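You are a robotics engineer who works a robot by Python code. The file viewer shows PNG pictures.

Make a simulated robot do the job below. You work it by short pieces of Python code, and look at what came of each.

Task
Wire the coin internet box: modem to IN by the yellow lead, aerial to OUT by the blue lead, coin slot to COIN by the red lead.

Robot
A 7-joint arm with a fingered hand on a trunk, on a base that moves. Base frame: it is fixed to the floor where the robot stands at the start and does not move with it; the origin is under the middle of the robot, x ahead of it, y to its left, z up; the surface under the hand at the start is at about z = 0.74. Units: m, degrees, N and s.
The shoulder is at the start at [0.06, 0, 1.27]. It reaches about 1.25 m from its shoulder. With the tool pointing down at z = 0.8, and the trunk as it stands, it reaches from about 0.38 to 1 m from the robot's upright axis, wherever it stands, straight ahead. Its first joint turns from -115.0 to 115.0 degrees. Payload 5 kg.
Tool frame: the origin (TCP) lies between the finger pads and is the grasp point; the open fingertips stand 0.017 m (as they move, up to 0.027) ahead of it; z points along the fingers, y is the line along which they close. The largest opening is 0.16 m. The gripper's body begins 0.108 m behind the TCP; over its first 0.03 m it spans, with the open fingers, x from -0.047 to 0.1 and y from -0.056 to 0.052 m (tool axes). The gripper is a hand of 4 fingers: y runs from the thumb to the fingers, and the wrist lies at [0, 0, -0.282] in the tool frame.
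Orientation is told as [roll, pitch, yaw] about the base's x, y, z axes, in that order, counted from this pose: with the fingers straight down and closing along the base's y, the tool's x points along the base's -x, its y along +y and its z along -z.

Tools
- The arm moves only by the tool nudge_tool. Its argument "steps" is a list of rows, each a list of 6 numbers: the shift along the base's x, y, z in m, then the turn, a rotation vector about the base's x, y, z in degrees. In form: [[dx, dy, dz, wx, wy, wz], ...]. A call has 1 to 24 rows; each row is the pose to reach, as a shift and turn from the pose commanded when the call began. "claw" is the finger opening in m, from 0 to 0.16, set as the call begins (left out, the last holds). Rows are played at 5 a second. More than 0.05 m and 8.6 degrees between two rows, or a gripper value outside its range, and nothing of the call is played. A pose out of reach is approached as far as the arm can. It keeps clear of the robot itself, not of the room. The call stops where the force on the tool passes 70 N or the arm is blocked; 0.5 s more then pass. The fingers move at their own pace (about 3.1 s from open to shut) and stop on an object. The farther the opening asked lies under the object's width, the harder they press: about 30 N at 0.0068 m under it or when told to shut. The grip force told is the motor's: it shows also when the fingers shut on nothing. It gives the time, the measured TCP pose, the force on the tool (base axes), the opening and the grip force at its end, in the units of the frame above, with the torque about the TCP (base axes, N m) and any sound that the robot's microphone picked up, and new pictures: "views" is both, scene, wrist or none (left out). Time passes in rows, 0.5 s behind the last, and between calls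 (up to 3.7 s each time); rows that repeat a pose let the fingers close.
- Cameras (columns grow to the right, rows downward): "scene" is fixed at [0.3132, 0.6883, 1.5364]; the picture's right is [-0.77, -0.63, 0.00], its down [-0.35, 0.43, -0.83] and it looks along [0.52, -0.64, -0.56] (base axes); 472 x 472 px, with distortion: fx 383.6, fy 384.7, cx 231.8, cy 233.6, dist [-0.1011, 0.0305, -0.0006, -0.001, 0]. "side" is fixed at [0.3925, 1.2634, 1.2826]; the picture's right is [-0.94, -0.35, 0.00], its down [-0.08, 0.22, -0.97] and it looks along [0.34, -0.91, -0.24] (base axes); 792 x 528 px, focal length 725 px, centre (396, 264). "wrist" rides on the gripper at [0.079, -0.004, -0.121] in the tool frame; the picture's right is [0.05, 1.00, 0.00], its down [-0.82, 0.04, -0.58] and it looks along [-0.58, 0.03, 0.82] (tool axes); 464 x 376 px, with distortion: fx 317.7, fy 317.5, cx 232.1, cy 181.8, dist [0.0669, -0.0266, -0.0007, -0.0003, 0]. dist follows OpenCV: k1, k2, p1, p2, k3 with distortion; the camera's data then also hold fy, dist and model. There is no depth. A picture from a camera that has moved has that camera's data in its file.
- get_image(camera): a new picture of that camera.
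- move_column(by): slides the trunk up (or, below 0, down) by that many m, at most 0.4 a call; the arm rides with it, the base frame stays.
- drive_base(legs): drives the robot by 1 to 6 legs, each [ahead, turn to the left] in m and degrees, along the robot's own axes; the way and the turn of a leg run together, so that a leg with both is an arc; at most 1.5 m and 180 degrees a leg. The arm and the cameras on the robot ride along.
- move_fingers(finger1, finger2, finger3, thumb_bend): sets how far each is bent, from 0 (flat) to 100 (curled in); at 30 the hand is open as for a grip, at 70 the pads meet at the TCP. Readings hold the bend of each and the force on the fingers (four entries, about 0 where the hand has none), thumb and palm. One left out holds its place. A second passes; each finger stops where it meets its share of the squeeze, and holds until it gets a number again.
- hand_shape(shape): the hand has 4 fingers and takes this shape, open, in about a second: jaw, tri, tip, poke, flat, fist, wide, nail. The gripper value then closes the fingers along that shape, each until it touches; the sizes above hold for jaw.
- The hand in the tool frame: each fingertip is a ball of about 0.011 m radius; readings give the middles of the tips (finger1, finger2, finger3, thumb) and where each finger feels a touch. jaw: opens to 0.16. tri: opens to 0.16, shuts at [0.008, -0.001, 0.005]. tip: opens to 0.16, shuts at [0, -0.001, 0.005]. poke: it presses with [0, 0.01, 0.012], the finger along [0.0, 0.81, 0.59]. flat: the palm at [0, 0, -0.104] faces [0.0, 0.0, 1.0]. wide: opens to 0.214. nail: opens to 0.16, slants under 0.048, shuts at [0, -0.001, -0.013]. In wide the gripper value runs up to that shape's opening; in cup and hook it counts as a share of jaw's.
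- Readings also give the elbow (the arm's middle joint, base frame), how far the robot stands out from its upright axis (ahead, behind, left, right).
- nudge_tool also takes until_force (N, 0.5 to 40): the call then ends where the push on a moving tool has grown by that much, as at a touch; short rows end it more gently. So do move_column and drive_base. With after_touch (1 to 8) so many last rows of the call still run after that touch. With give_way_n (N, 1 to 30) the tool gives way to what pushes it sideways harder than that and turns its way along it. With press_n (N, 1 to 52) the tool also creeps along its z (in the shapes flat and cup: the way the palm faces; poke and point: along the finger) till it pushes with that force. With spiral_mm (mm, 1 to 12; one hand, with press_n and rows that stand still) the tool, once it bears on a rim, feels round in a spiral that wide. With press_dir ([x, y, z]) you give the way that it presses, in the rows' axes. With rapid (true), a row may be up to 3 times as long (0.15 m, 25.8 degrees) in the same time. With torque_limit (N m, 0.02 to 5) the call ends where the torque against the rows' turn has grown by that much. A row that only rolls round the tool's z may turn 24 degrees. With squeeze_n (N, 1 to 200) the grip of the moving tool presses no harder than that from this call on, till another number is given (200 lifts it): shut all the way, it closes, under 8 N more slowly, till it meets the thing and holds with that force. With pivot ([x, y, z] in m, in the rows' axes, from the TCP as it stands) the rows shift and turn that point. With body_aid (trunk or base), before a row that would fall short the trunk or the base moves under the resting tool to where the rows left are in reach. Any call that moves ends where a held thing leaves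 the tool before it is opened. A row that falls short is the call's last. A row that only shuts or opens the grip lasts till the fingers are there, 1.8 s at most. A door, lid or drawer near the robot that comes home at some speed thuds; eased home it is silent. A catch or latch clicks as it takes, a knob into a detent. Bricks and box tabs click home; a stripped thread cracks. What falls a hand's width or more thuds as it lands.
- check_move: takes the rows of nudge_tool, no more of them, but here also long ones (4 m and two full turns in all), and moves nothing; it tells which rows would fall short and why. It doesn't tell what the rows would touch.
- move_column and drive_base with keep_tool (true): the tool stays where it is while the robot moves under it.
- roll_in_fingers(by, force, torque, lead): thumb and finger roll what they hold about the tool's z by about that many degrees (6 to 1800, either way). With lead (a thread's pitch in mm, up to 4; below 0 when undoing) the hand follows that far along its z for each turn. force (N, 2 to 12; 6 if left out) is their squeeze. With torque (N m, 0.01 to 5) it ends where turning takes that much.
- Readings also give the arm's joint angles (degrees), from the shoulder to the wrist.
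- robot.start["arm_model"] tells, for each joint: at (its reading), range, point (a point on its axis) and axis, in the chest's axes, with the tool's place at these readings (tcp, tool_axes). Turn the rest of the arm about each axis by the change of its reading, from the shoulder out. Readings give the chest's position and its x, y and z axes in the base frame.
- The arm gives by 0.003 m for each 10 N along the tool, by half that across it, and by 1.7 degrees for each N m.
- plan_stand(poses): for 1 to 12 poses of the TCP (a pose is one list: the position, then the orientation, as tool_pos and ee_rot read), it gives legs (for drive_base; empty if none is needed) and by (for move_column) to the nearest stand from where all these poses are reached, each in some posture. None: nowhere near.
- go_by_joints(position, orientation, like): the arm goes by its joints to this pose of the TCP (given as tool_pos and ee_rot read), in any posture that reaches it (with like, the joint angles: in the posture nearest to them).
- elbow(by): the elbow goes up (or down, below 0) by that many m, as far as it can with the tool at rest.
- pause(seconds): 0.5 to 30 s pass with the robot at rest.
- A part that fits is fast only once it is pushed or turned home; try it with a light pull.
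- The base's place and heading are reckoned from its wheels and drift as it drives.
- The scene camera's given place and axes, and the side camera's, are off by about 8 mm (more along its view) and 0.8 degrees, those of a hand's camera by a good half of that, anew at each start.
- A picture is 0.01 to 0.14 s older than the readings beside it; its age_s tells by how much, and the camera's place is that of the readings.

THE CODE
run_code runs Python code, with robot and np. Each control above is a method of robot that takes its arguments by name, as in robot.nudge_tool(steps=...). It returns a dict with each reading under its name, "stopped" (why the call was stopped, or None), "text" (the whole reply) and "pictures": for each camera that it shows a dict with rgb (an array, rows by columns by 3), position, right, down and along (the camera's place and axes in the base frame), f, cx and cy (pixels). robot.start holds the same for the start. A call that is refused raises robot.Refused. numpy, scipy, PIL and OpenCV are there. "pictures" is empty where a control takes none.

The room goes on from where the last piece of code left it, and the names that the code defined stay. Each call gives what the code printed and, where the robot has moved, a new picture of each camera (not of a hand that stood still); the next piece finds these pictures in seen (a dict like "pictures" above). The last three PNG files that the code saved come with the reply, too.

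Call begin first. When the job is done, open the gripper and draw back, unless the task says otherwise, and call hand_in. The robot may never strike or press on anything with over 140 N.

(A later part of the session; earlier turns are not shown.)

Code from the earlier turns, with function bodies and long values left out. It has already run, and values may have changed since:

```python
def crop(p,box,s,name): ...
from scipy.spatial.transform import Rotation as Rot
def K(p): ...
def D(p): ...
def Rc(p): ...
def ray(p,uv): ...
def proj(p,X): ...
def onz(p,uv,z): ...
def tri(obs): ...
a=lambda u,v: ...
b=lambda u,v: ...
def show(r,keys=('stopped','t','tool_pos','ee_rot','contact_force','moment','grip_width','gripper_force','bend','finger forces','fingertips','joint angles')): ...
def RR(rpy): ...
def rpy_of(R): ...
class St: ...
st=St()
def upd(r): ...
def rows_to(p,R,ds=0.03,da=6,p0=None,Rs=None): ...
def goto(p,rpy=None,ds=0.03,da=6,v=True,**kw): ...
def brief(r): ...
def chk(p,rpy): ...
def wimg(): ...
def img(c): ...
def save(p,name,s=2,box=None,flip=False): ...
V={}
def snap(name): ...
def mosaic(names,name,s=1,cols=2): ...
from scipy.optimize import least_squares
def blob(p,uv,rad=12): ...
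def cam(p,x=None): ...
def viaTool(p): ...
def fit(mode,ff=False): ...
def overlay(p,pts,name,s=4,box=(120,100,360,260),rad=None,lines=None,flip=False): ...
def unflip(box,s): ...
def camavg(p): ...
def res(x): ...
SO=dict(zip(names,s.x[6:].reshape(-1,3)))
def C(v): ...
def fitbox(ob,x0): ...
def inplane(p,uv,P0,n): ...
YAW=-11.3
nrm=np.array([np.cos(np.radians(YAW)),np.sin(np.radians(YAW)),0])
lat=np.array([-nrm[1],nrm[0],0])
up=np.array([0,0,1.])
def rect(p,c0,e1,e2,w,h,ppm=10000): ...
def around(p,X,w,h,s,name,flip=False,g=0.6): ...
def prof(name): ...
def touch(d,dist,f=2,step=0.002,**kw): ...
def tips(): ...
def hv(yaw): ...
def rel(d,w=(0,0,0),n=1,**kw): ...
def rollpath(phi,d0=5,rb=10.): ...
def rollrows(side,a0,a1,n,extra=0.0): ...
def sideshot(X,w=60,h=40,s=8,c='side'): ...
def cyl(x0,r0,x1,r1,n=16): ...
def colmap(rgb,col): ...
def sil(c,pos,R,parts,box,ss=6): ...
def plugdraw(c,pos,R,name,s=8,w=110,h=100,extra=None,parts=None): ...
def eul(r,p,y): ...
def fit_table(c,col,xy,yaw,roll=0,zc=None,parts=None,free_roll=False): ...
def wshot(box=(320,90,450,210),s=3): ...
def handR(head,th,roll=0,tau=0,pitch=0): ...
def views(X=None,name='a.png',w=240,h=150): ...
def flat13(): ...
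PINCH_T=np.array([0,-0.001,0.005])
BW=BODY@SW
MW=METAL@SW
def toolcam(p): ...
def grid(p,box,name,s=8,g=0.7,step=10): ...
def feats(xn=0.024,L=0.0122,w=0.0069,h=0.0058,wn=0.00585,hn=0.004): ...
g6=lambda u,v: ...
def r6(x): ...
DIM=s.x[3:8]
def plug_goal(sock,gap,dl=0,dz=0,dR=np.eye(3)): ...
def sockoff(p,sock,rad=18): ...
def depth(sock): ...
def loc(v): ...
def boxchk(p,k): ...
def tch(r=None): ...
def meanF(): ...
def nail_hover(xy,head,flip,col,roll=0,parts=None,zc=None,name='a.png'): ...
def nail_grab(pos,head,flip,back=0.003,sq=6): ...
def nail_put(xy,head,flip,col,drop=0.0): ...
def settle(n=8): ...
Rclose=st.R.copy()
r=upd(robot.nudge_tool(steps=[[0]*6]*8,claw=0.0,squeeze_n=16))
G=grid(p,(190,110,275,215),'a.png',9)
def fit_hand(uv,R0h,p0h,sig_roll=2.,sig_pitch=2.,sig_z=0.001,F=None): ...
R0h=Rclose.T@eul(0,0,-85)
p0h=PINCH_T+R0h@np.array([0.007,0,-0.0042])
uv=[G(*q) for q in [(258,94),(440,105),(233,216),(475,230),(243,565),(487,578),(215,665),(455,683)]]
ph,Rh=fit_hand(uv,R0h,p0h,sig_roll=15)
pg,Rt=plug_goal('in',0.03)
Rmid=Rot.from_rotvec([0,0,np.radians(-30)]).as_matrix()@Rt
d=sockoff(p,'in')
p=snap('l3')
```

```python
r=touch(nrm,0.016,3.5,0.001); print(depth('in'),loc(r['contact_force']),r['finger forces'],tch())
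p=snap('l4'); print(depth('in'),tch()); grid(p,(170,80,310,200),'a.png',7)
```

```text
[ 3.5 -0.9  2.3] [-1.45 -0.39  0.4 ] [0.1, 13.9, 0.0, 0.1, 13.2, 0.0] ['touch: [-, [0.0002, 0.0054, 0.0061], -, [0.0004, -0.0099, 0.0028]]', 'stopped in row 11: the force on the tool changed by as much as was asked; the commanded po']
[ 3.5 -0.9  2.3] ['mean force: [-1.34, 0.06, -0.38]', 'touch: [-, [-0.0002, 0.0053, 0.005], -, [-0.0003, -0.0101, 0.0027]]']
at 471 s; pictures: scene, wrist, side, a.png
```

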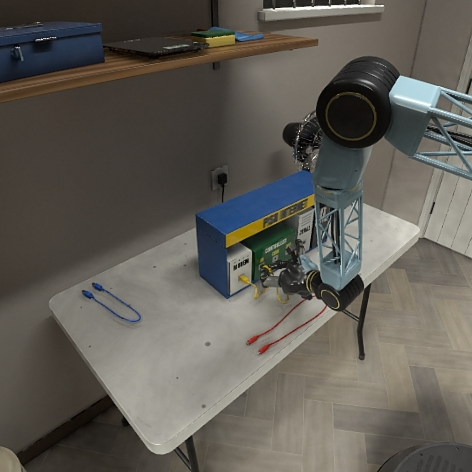

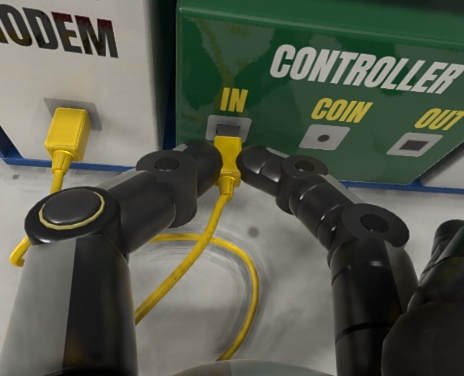

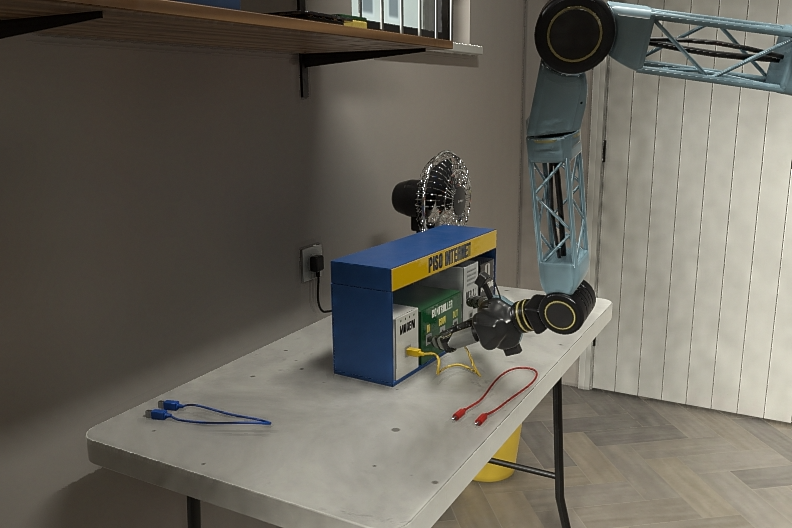

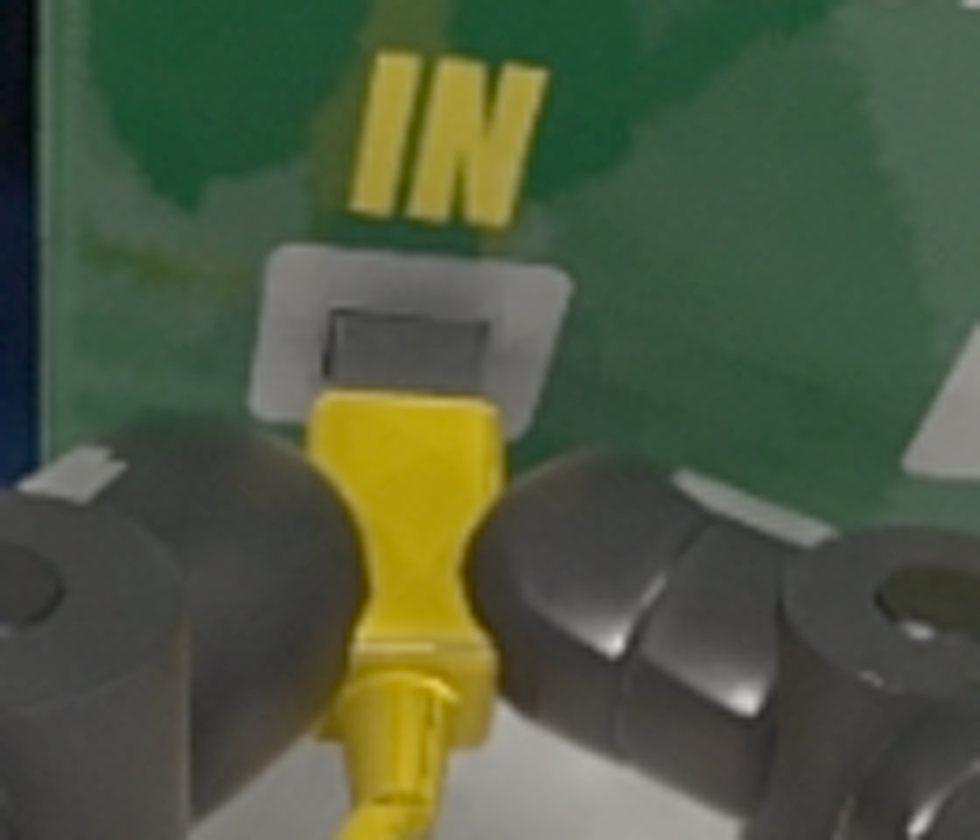

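```python
rel([0,0,-0.0012])
r=touch(nrm,0.005,6,0.001); print(depth('in'),loc(r['contact_force']),r['finger forces'],r['fingertips'][1],r['fingertips'][3],tch())
p=snap('l5'); print(depth('in'),tch()); grid(p,(170,80,310,200),'a.png',7)
```

```text
[4.8 0.1 0.6] [-2.77 -0.96  1.6 ] [0.0, 15.7, 0.0, 0.0, 14.5, 0.0] [-0.0007, 0.0123, 0.0055] [0.0003, -0.0172, 0.0027] ['touch: [-, [-0.0009, 0.0057, 0.0057], -, [0.0006, -0.0102, 0.0032]]', 'stopped in row 5: the force on the tool changed by as much as was asked; the commanded pos']
[4.8 0.2 0.6] ['mean force: [-2.88, -0.37, 0.59]', 'touch: [-, [-0.0002, 0.0051, 0.005], -, [-0.0001, -0.0103, 0.0037]]']
at 474 s; pictures: scene, wrist, side, a.png
```

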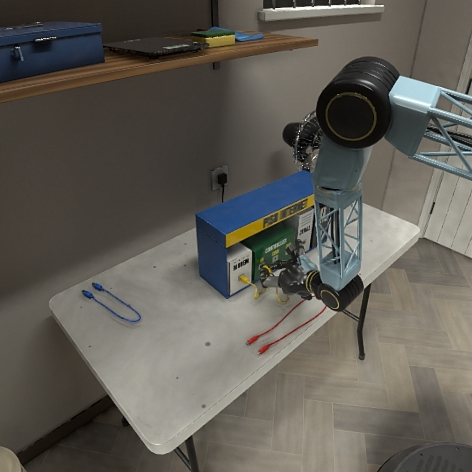

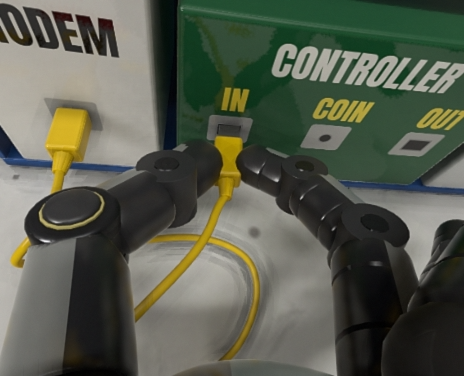

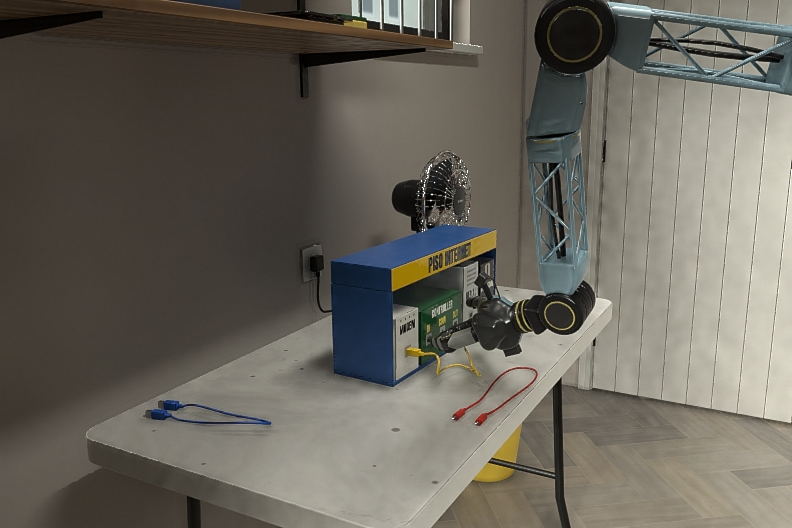

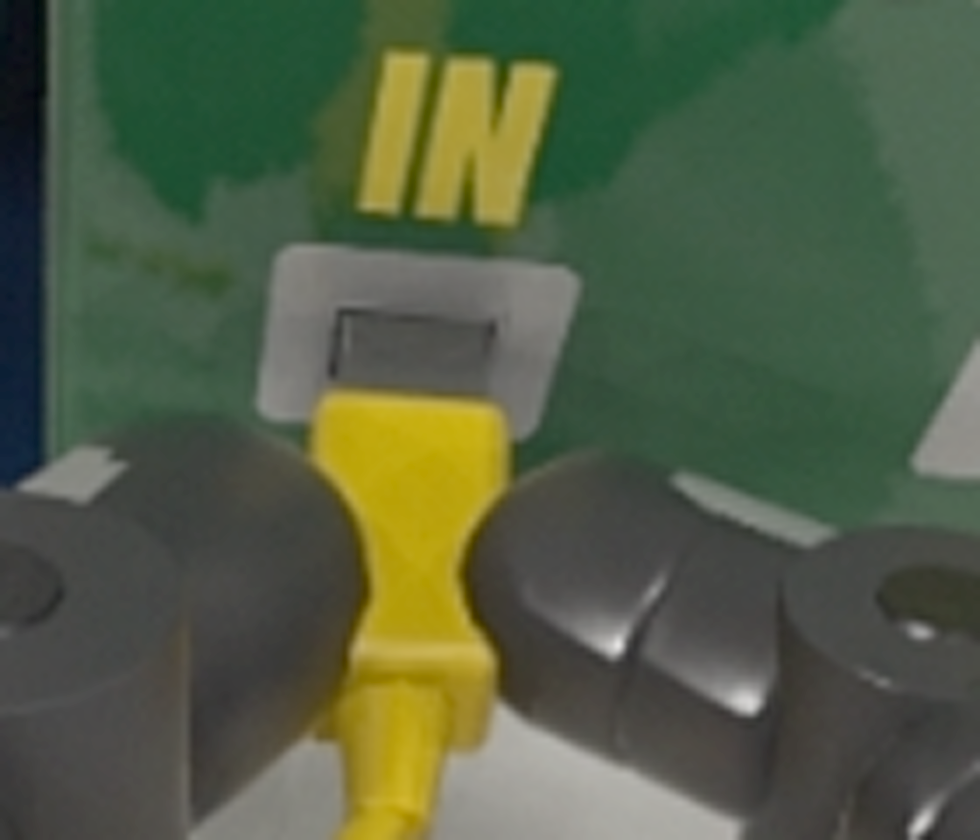

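```python
r=touch(nrm,0.010,9,0.001); print(depth('in'),loc(r['contact_force']),r['finger forces'],r['fingertips'][1],r['fingertips'][3],tch())
p=snap('l6'); print(depth('in'),tch()); grid(p,(170,80,310,200),'a.png',7)
```

```text
[ 4.8 -0.2  0.2] [-3.47 -0.49  0.5 ] [0.1, 15.4, 0.0, 0.0, 14.9, 0.0] [-0.0007, 0.0123, 0.0055] [0.0003, -0.0172, 0.0027] ['touch: [-, [0.0002, 0.0051, 0.0052], -, [-0.0007, -0.0095, 0.0033]]', 'stopped in row 7: the force on the tool changed by as much as was asked; the commanded pos']
[ 4.8 -0.2  0.2] ['mean force: [-3.02, 0.03, 0.56]', 'touch: [-, [-0.0004, 0.0054, 0.0056], -, [-0.0001, -0.0101, 0.0034]]']
at 476 s; pictures: scene, wrist, side, a.png
```

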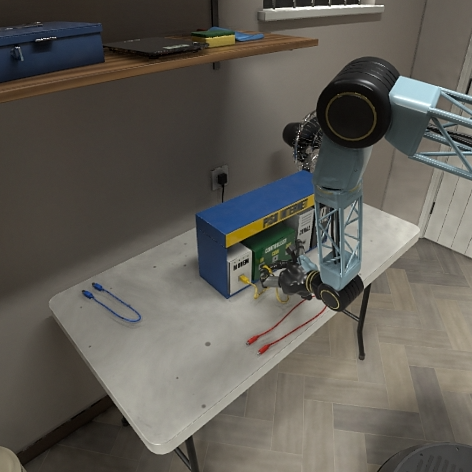

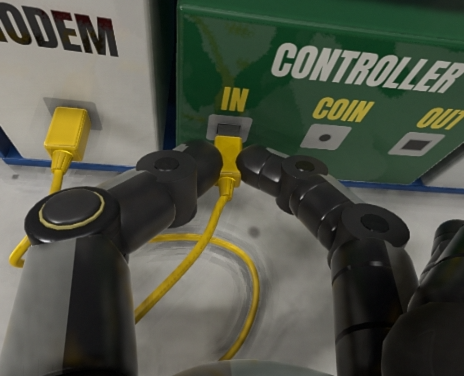

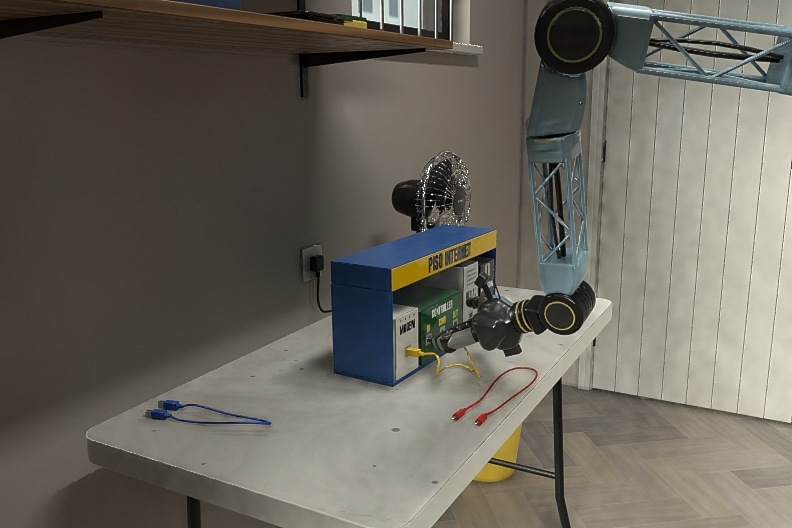

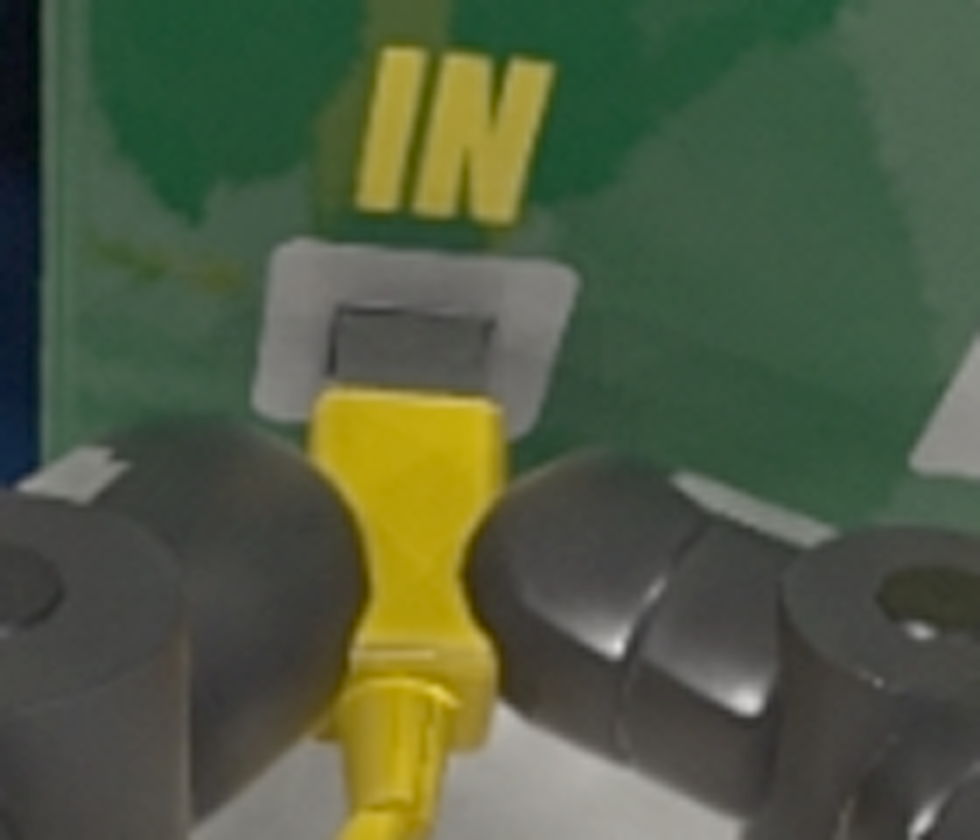

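```python
r=upd(robot.nudge_tool(steps=[[0]*6]*6,press_n=13,press_dir=list(nrm),spiral_mm=2)); print(depth('in'),loc(r['contact_force']),r['finger forces']); print(r['text'][-500:])
p=snap('l7'); print(depth('in'),tch()); grid(p,(170,80,310,200),'a.png',7)
```

```text
[8.8 0.4 1.7] [-5.98  0.84 -0.6 ] [0.0, 15.0, 0.1, 0.0, 15.4, 0.0]
 0.005], -, [-0.0008, -0.0104, 0.0027]]
joint angles: [-9.7, 73.1, -8.6, 112.2, 20.0, -67.8, 95.4]
elbow: [0.5422, 0.0751, 1.3808]
joints allow a turn about the tool's z of: [150.0, -150.0]
the tool went since the first touch: [0.0036, 0.001, 0.0026]
trunk travel left (down, up): [-0.633, 0.357]
robot x, y, heading: [-0.0021, -0.0025, -0.0]
stands out: [0.829, 0.31, 0.35, 0.35]
chest position: [-0.0002, 0.0003, 1.2777]
chest axes: [[1.0, 0.0002, 0.0], [-0.0002, 1.0, -0.0002], [0.0, 0.0002, 1.0]]
[8.7 0.3 1.6] ['mean force: [-5.26, 2.09, -0.77]', 'touch: [-, [-0.0002, 0.0054, 0.0049], -, [-0.0006, -0.01, 0.0021]]']
at 493 s; pictures: scene, wrist, side, a.png
```

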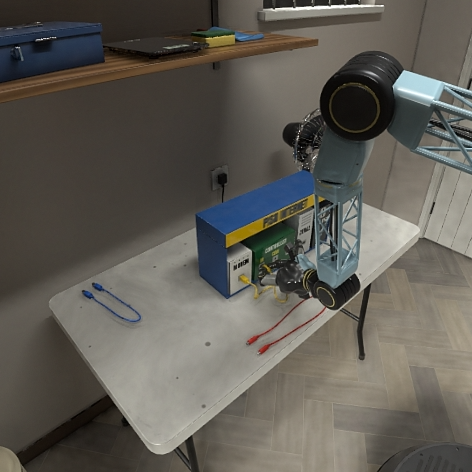

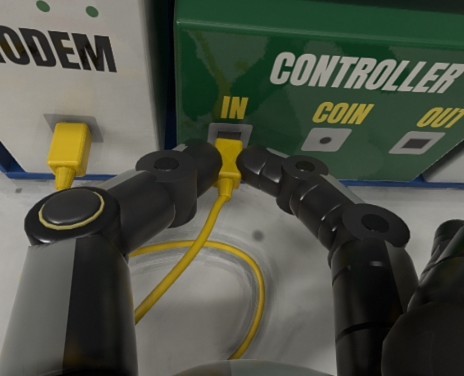

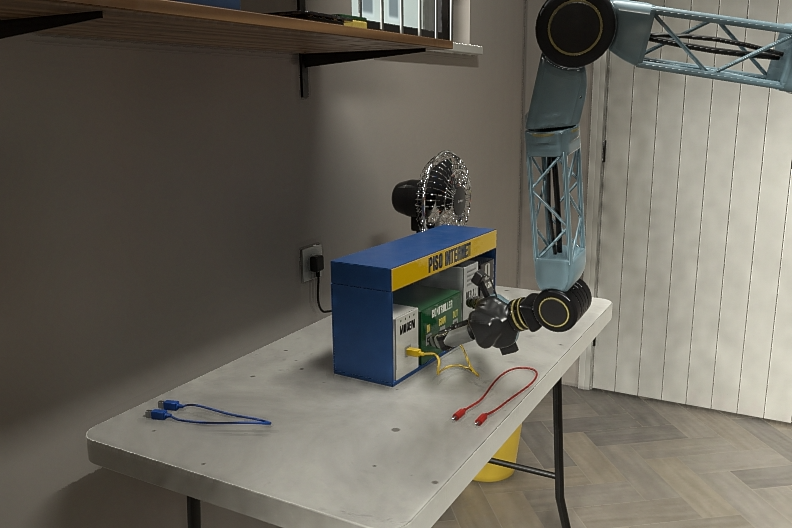

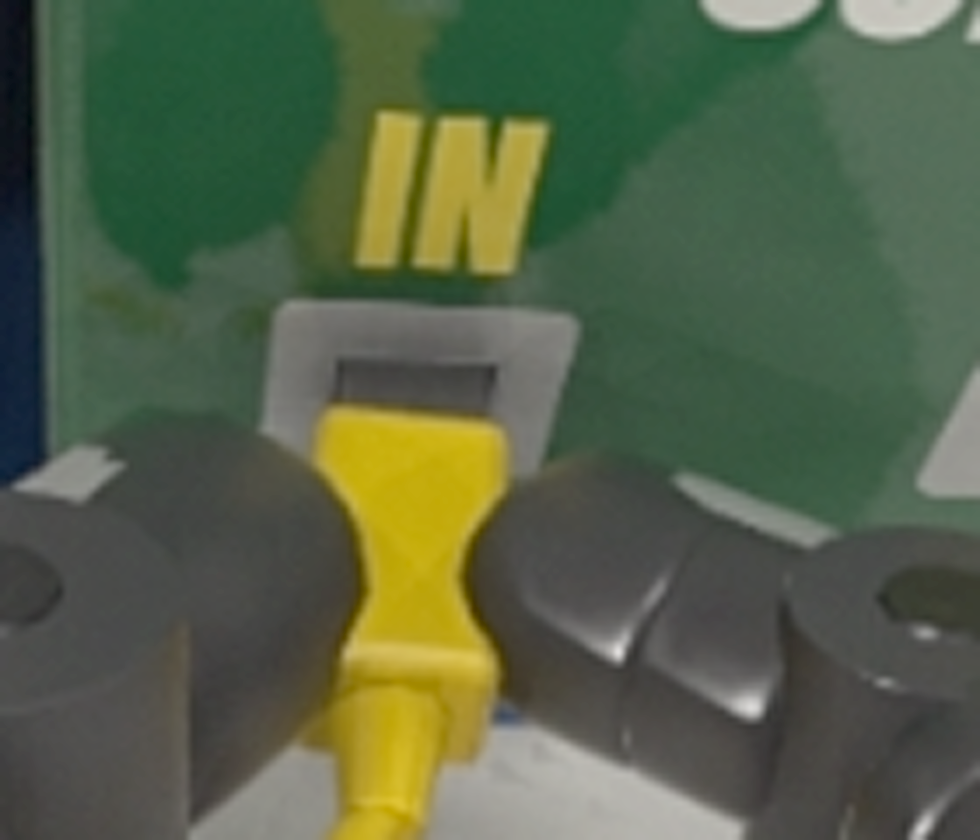

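```python
print(st.r['ee_rot'],Rot.from_matrix(eul(0,0,YAW).T@st.R@Rt.T@eul(0,0,YAW)).as_rotvec(degrees=True),st.r['moment'])
G=grid(p,(195,115,265,205),'a.png',11)
def rel_pose(): return Rot.from_matrix(eul(0,0,YAW).T@st.R@Rh).as_euler('xyz',degrees=True)
print(rel_pose())
c=C(p); Rw=eul(0,0,YAW)
# aligned plug, as it would stand 5.5 mm short of home
plugdraw(c,SO['in']-nrm*(0.0125+0.0055),Rw,'b.png',s=11,w=70,h=90,parts=[(BW,(255,0,255)),(MW,(0,255,255))])
around(img('side'),SO['in'],70,50,12,'c.png')
```

```text
[11.3, 65.8, 174.9] [ 1.2133  0.9033 -1.9853] [0.02, 0.05, 0.01]
[ 1.1975  0.9241 -1.9758]
at 493 s; pictures: a.png, b.png, c.png
```

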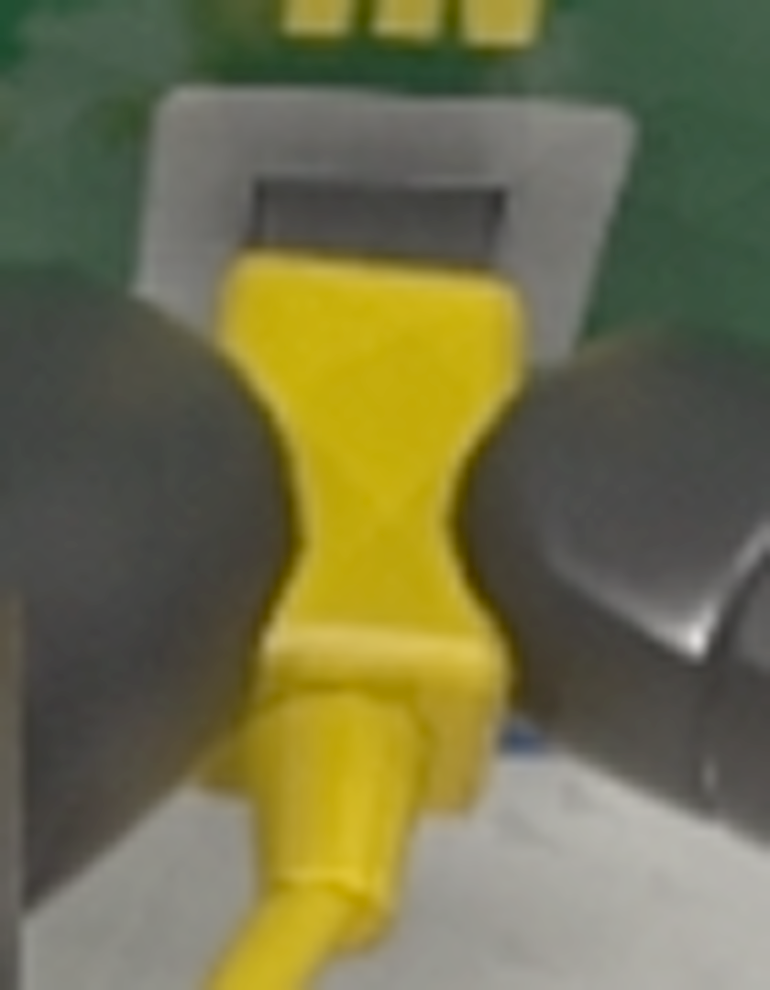

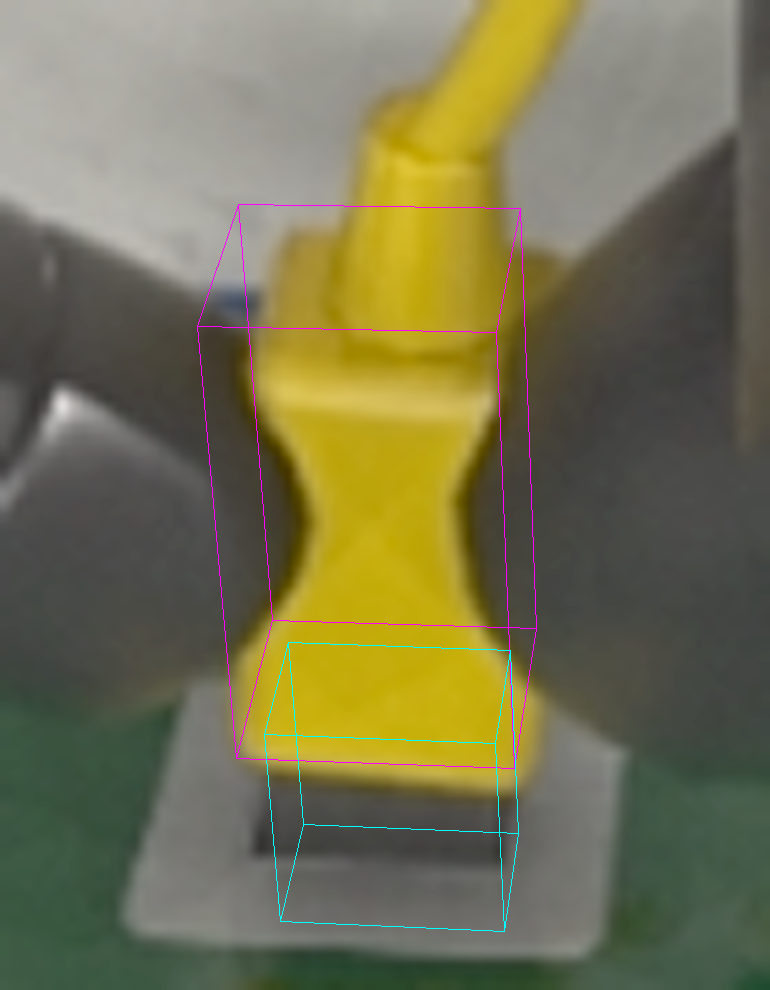

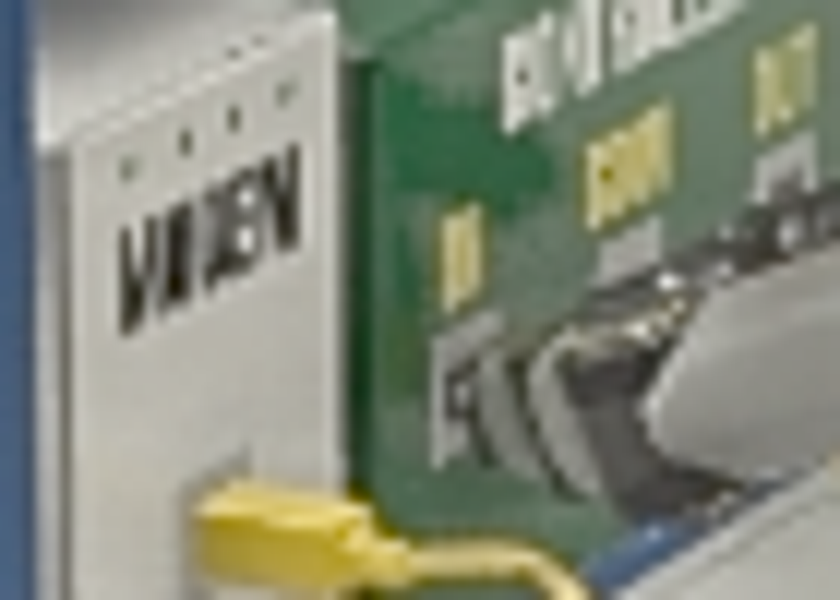

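```python
def fit_sock(p,uv,sock,sock_uv,F=None):
    F=feats(*DIM) if F is None else F; c=C(p); S=inplane(c,sock_uv,SO[sock],nrm); Rw=eul(0,0,YAW)
    ok=[i for i,q in enumerate(uv) if q is not None]; U=np.array([uv[i] for i in ok])
    def pose(x): R_=Rw@eul(*x[3:6]); return S+lat*x[1]+up*x[2]-R_[:,0]*(0.0125+x[0]),R_
    def res(x):
        p_,R_=pose(x); return np.r_[(proj(c,p_+F[ok]@R_.T)-U).ravel()/0.5,x[1:3]/0.0004]
    s=least_squares(res,[0.005,0,0,0,0,0],x_scale=[1e-3]*3+[1]*3); print('short of home, left, up (mm)',s.x[:3]*1000,'roll pitch yaw',s.x[3:],np.abs(s.fun).max()); return s.x
c=C(p); topmid=inplane(c,G(380,183),SO['in'],nrm); suv=proj(c,topmid-up*0.0047)[0]
xs=fit_sock(p,[None,None]+[G(*q) for q in [(222,250),(525,280),(252,645),(512,662),(190,790),(478,820)]],'in',suv)
```

```text
short of home, left, up (mm) [ 6.5594  0.6636 -0.7158] roll pitch yaw [ 3.5719  8.0591 -3.2855] 5.666572957072447
at 493 s; pictures: none, as the robot has not moved
```

```python
rel(-nrm*0.0015-up*0.001); print(meanF())
r=upd(robot.nudge_tool(steps=[[0]*6]*6,claw=0.024)); print(r['grip_width'],r['finger forces'],tch())
p=snap('l8'); G=grid(p,(195,115,265,205),'a.png',11); print(tips())
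```

```text
[-4.13  0.85  0.3 ]
0.0256 [0.0, 0.0, 0.0, 0.0, 0.0, 0.1] ['mean force: [-0.97, 0.43, 0.02]']
[[ 0.7674 -0.1833  0.8531]
 [ 0.8005 -0.0885  0.8083]
 [ 0.7429 -0.1794  0.7974]
 [ 0.8107 -0.0425  0.8053]]
at 497 s; pictures: scene, wrist, side, a.png
```

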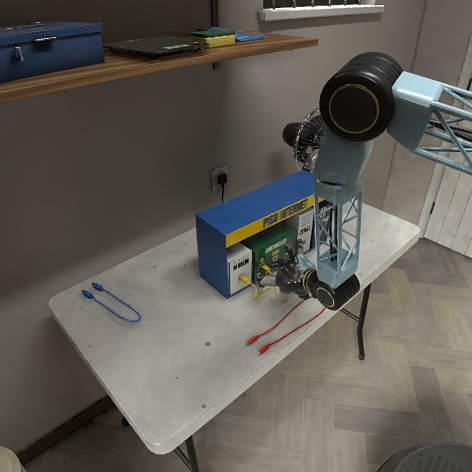

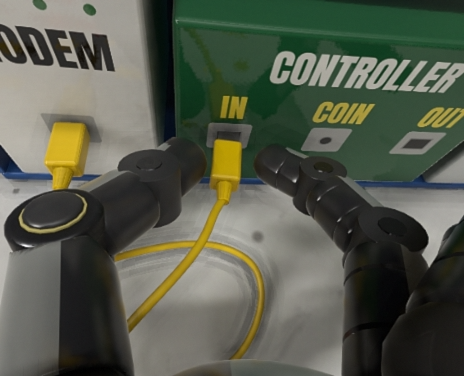

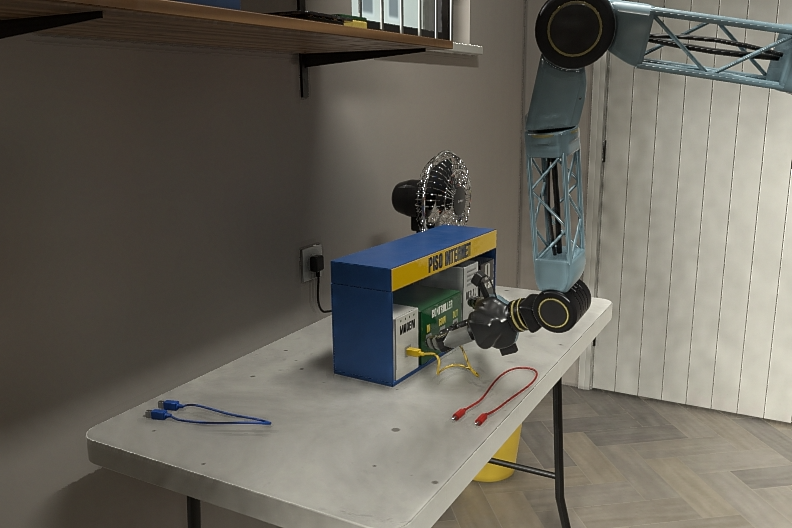

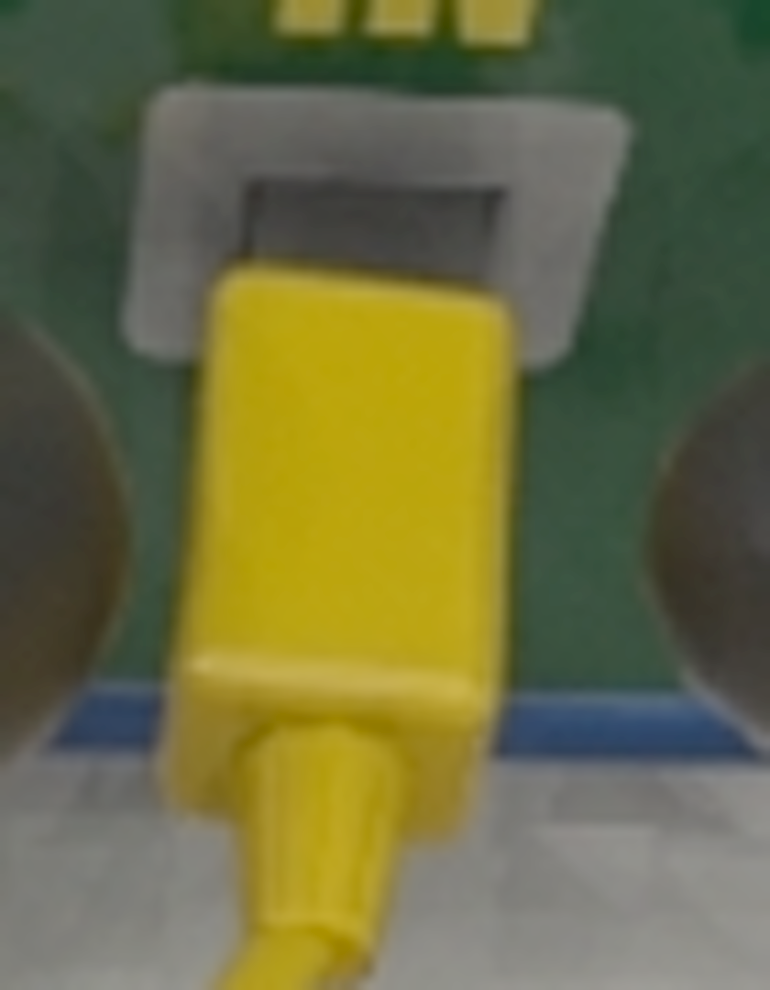

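```python
c=C(p); topmid=inplane(c,G(376,184),SO['in'],nrm); suv=proj(c,topmid-up*0.0047)[0]; Sx=topmid-up*0.0047; print(Sx-SO['in'])
xs=fit_sock(p,[None,None]+[G(*q) for q in [(210,260),(518,292),(172,672),(497,700),(165,805),(465,838)]],'in',suv)
Rg=handR(YAW,68,0,-3); Rp_=eul(0,0,YAW)@eul(*xs[3:6])
pin=Sx-Rp_[:,0]*(xs[0]+0.019); print('pinch rel. socket',loc((pin-Sx)*1000))
pin_t=(pin+(Sx-nrm*(xs[0]+0.019)))/2
goto(pin_t-Rg@PINCH_T,Rg,ds=0.003,da=2); p=snap('l9'); G=grid(p,(185,105,275,205),'a.png',9)
tt=tips(); print(loc((tt[1]-Sx)*1000),loc((tt[3]-Sx)*1000))
```

```text
[0.0001 0.0004 0.0024]
short of home, left, up (mm) [ 7.5179  0.0483 -0.1682] roll pitch yaw [-2.3865  6.0245 -6.7066] 0.9985281287978864
pinch rel. socket [-26.19   3.08   2.78]
stopped: None | t: 498.3 | tool_pos: [0.7969, -0.0659, 0.8036] | ee_rot: [2.3, 67.7, 167.9] | contact_force: [-0.7, -0.4, -0.6] | grip_width: 0.0256 | gripper_force: 0.0 | joint angles: [-8.0, 74.6, -8.0, 112.1, 16.6, -71.5, 99.0] | elbow: [0.5505, 0.0585, 1.3685]
[-27.21 -22.42   0.55] [-26.98  24.74   0.62]
at 499 s; pictures: scene, wrist, side, a.png
```

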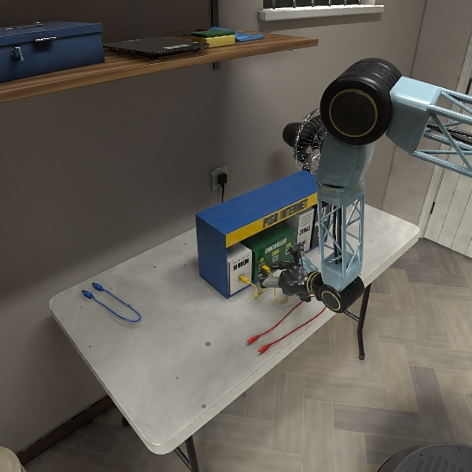

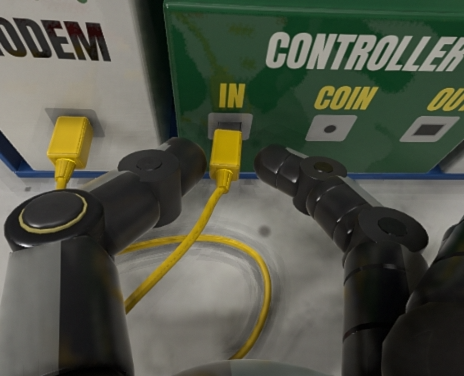

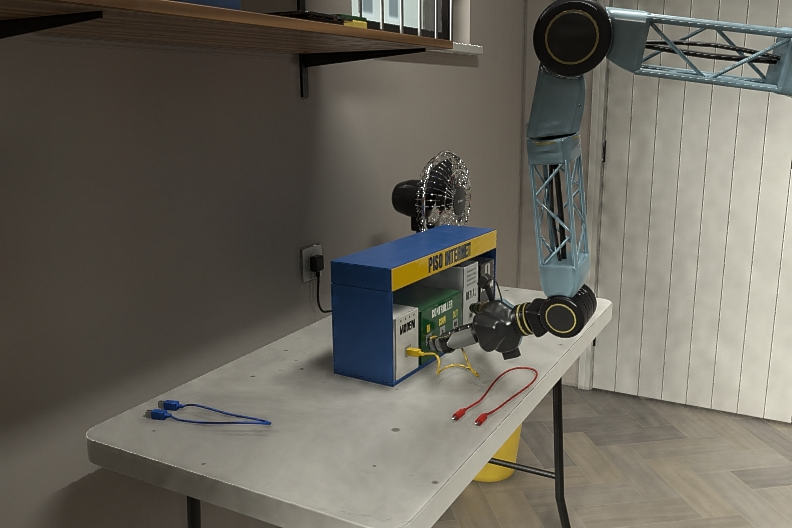

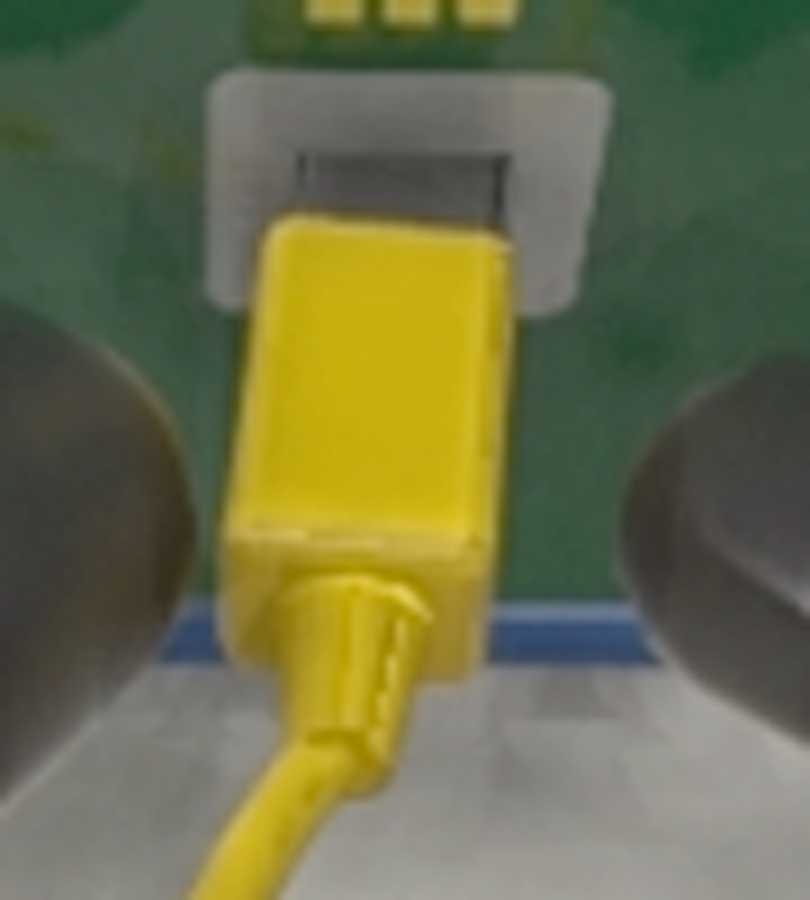

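```python
rel(nrm*0.001)
r=upd(robot.nudge_tool(steps=[[0]*6]*9,claw=0.0,squeeze_n=15)); print(r['grip_width'],r['finger forces'],loc(r['mean force']),tch())
flat13(); W3=(185,105,275,205); ims=[wshot(W3,4)]
rel([0,0,-0.002],n=2); print(meanF()); ims.append(wshot(W3,4))
r=touch(nrm,0.016,15,0.001); print(loc(r['contact_force']),r['finger forces'],tch()); ims.append(wshot(W3,4))
mosaic(ims,'a.png',1,3); print(loc((st.p+st.R@PINCH_T-Sx)*1000))
```

```text
0.0133 [0.0, 13.0, 0.0, 0.0, 12.3, 0.0] [ 0.6  -0.67 -0.06] ['mean force: [0.46, -0.78, -0.06]', 'touch: [-, [0.0008, 0.0048, 0.0062], -, [-0.0008, -0.0112, 0.0031]]']
[-0.29 -1.17  1.67]
[-2.98 -1.92  1.1 ] [0.0, 13.6, 0.1, 0.1, 11.4, 0.0] ['touch: [-, [0.0002, 0.005, 0.0058], -, [0.0, -0.0102, 0.0023]]', 'stopped in row 14: the force on the tool changed by as much as was asked; the commanded po']
[-21.94   0.03  -0.46]
at 512 s; pictures: scene, wrist, side, a.png
```

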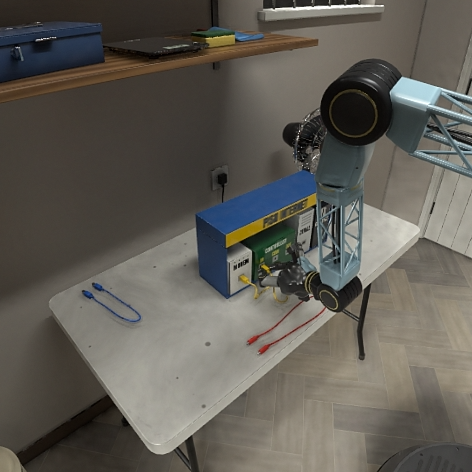

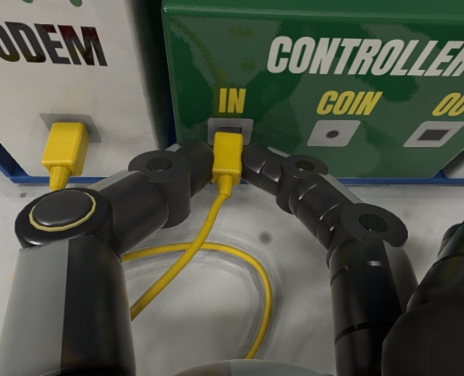

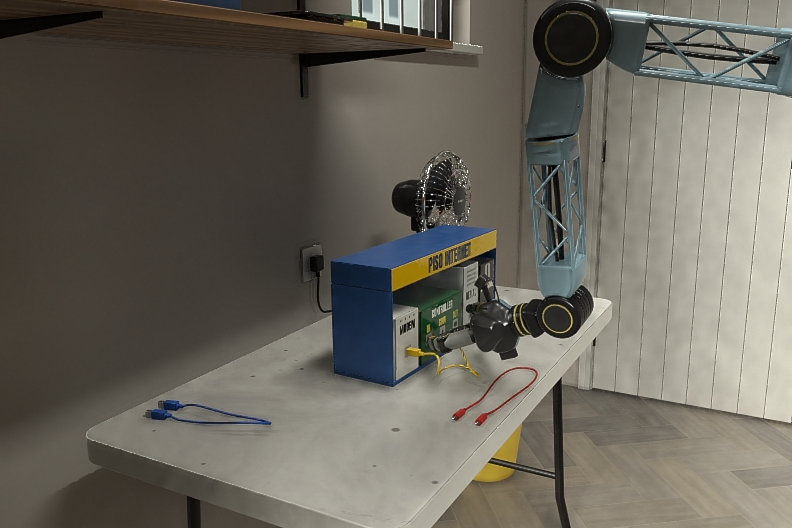

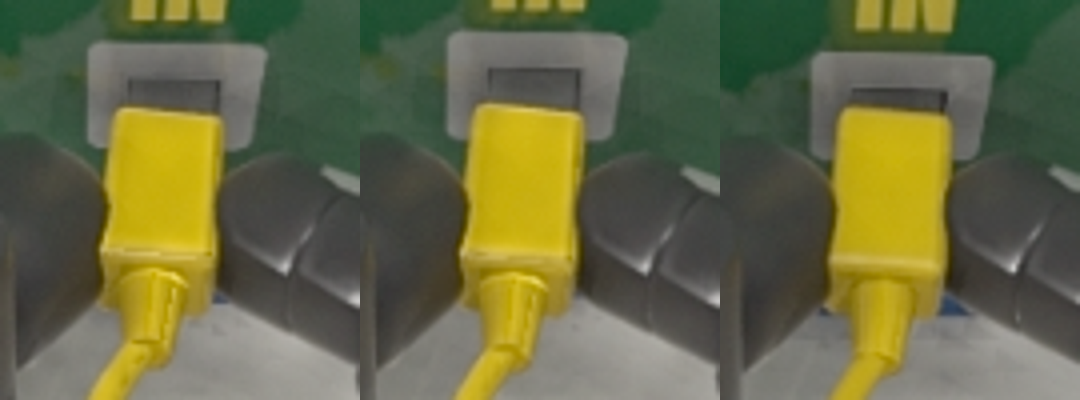

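```python
p=snap('l10'); boxchk(V['l9'],'coin'); boxchk(p,'coin')
rel(-lat*0.0015); print(meanF()); ims=[wshot(W3,4)]
r=touch(nrm,0.014,15,0.001); print(loc(r['contact_force']),r['finger forces'],tch()); ims.append(wshot(W3,4))
mosaic(ims,'a.png',2,2); print(loc((st.p+st.R@PINCH_T-Sx)*1000))
```

```text
coin seen-pred px [ 0.6251 -1.2567]
coin seen-pred px [ 0.0662 -1.6263]
[-3.19  0.14  1.09]
[-3.49 -0.39  0.2 ] [0.1, 12.2, 0.1, 0.2, 11.6, 0.0] ['touch: [-, [-0.0004, 0.006, 0.0061], -, [0.0002, -0.0092, 0.0026]]', 'heard: snap', 'stopped in row 14: the force on the tool changed by as much as was asked; the commanded po']
[-16.86  -1.37  -2.14]
at 517 s; pictures: scene, wrist, side, a.png
```

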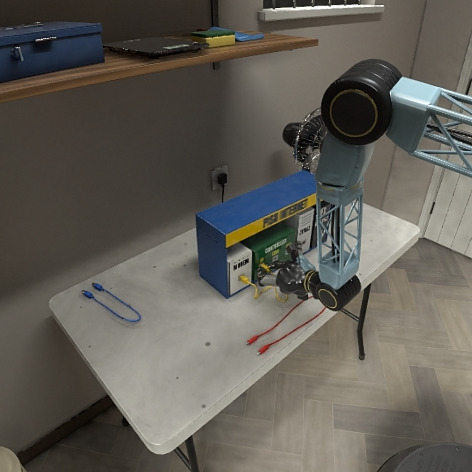

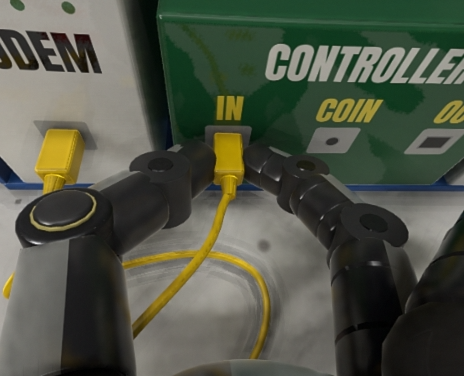

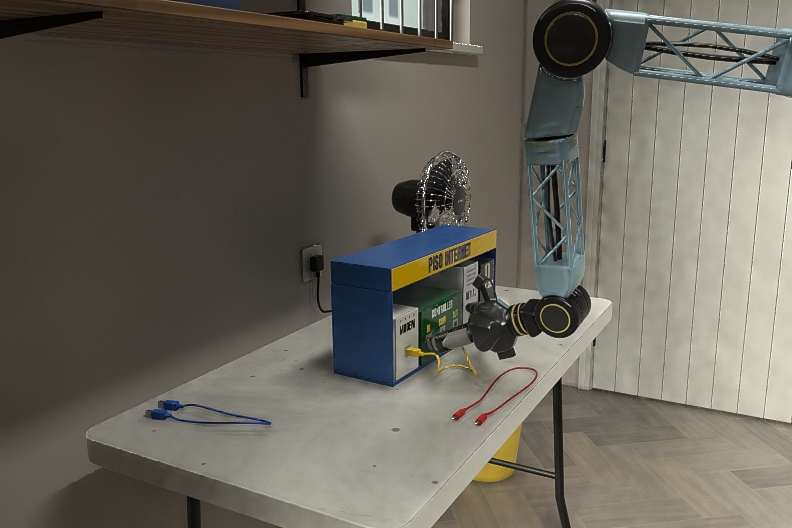

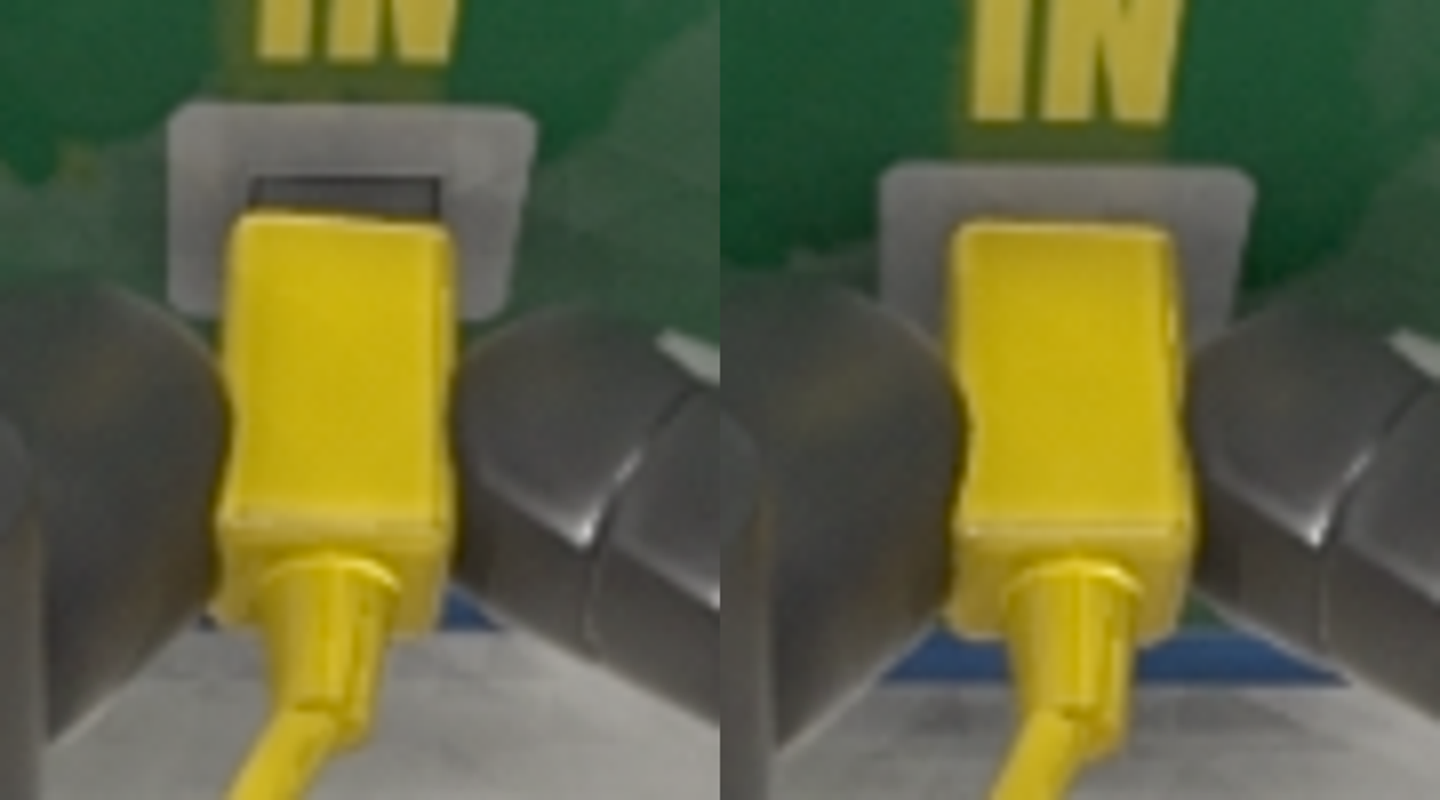

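```python
def pull_release(fmax=3.0):
    p0=st.p.copy()
    for i in range(10):
        rel(-nrm*0.001); f=meanF(); print(round((st.p-p0)@nrm*1000,1),f,[l for l in tch() if 'heard' in l])
        if f[0]>fmax: break
    ims=[wshot(W3,4)]
    rel(nrm*0.0025,n=2); print(meanF())
    upd(robot.nudge_tool(steps=[[0]*6]*6,claw=0.027)); print(st.r['finger forces'],tch()); ims.append(wshot(W3,4))
    rel(-nrm*0.012+up*0.04,n=5); ims.append(wshot(W3,4)); mosaic(ims,'a.png',1,3)
    rel(-nrm*0.06+up*0.07,n=5)
pull_release(); p=snap('m1'); save(p,'b.png',2)
```

```text
-0.1 [-3.36 -0.97  0.04] []
-0.4 [-0.89 -0.6   0.15] []
-1.3 [ 0.51 -1.16  0.04] []
-1.5 [ 2.41 -1.12  0.09] []
-1.7 [ 4.04 -1.61 -0.13] []
[-0.48 -1.17  0.21]
[0.0, 0.0, 0.1, 0.0, 0.4, 0.1] ['mean force: [-0.43, 0.17, -0.47]', 'touch: [-, -, -, [0.0072, -0.0283, 0.0198]]']
at 529 s; pictures: scene, wrist, side, a.png, b.png
```

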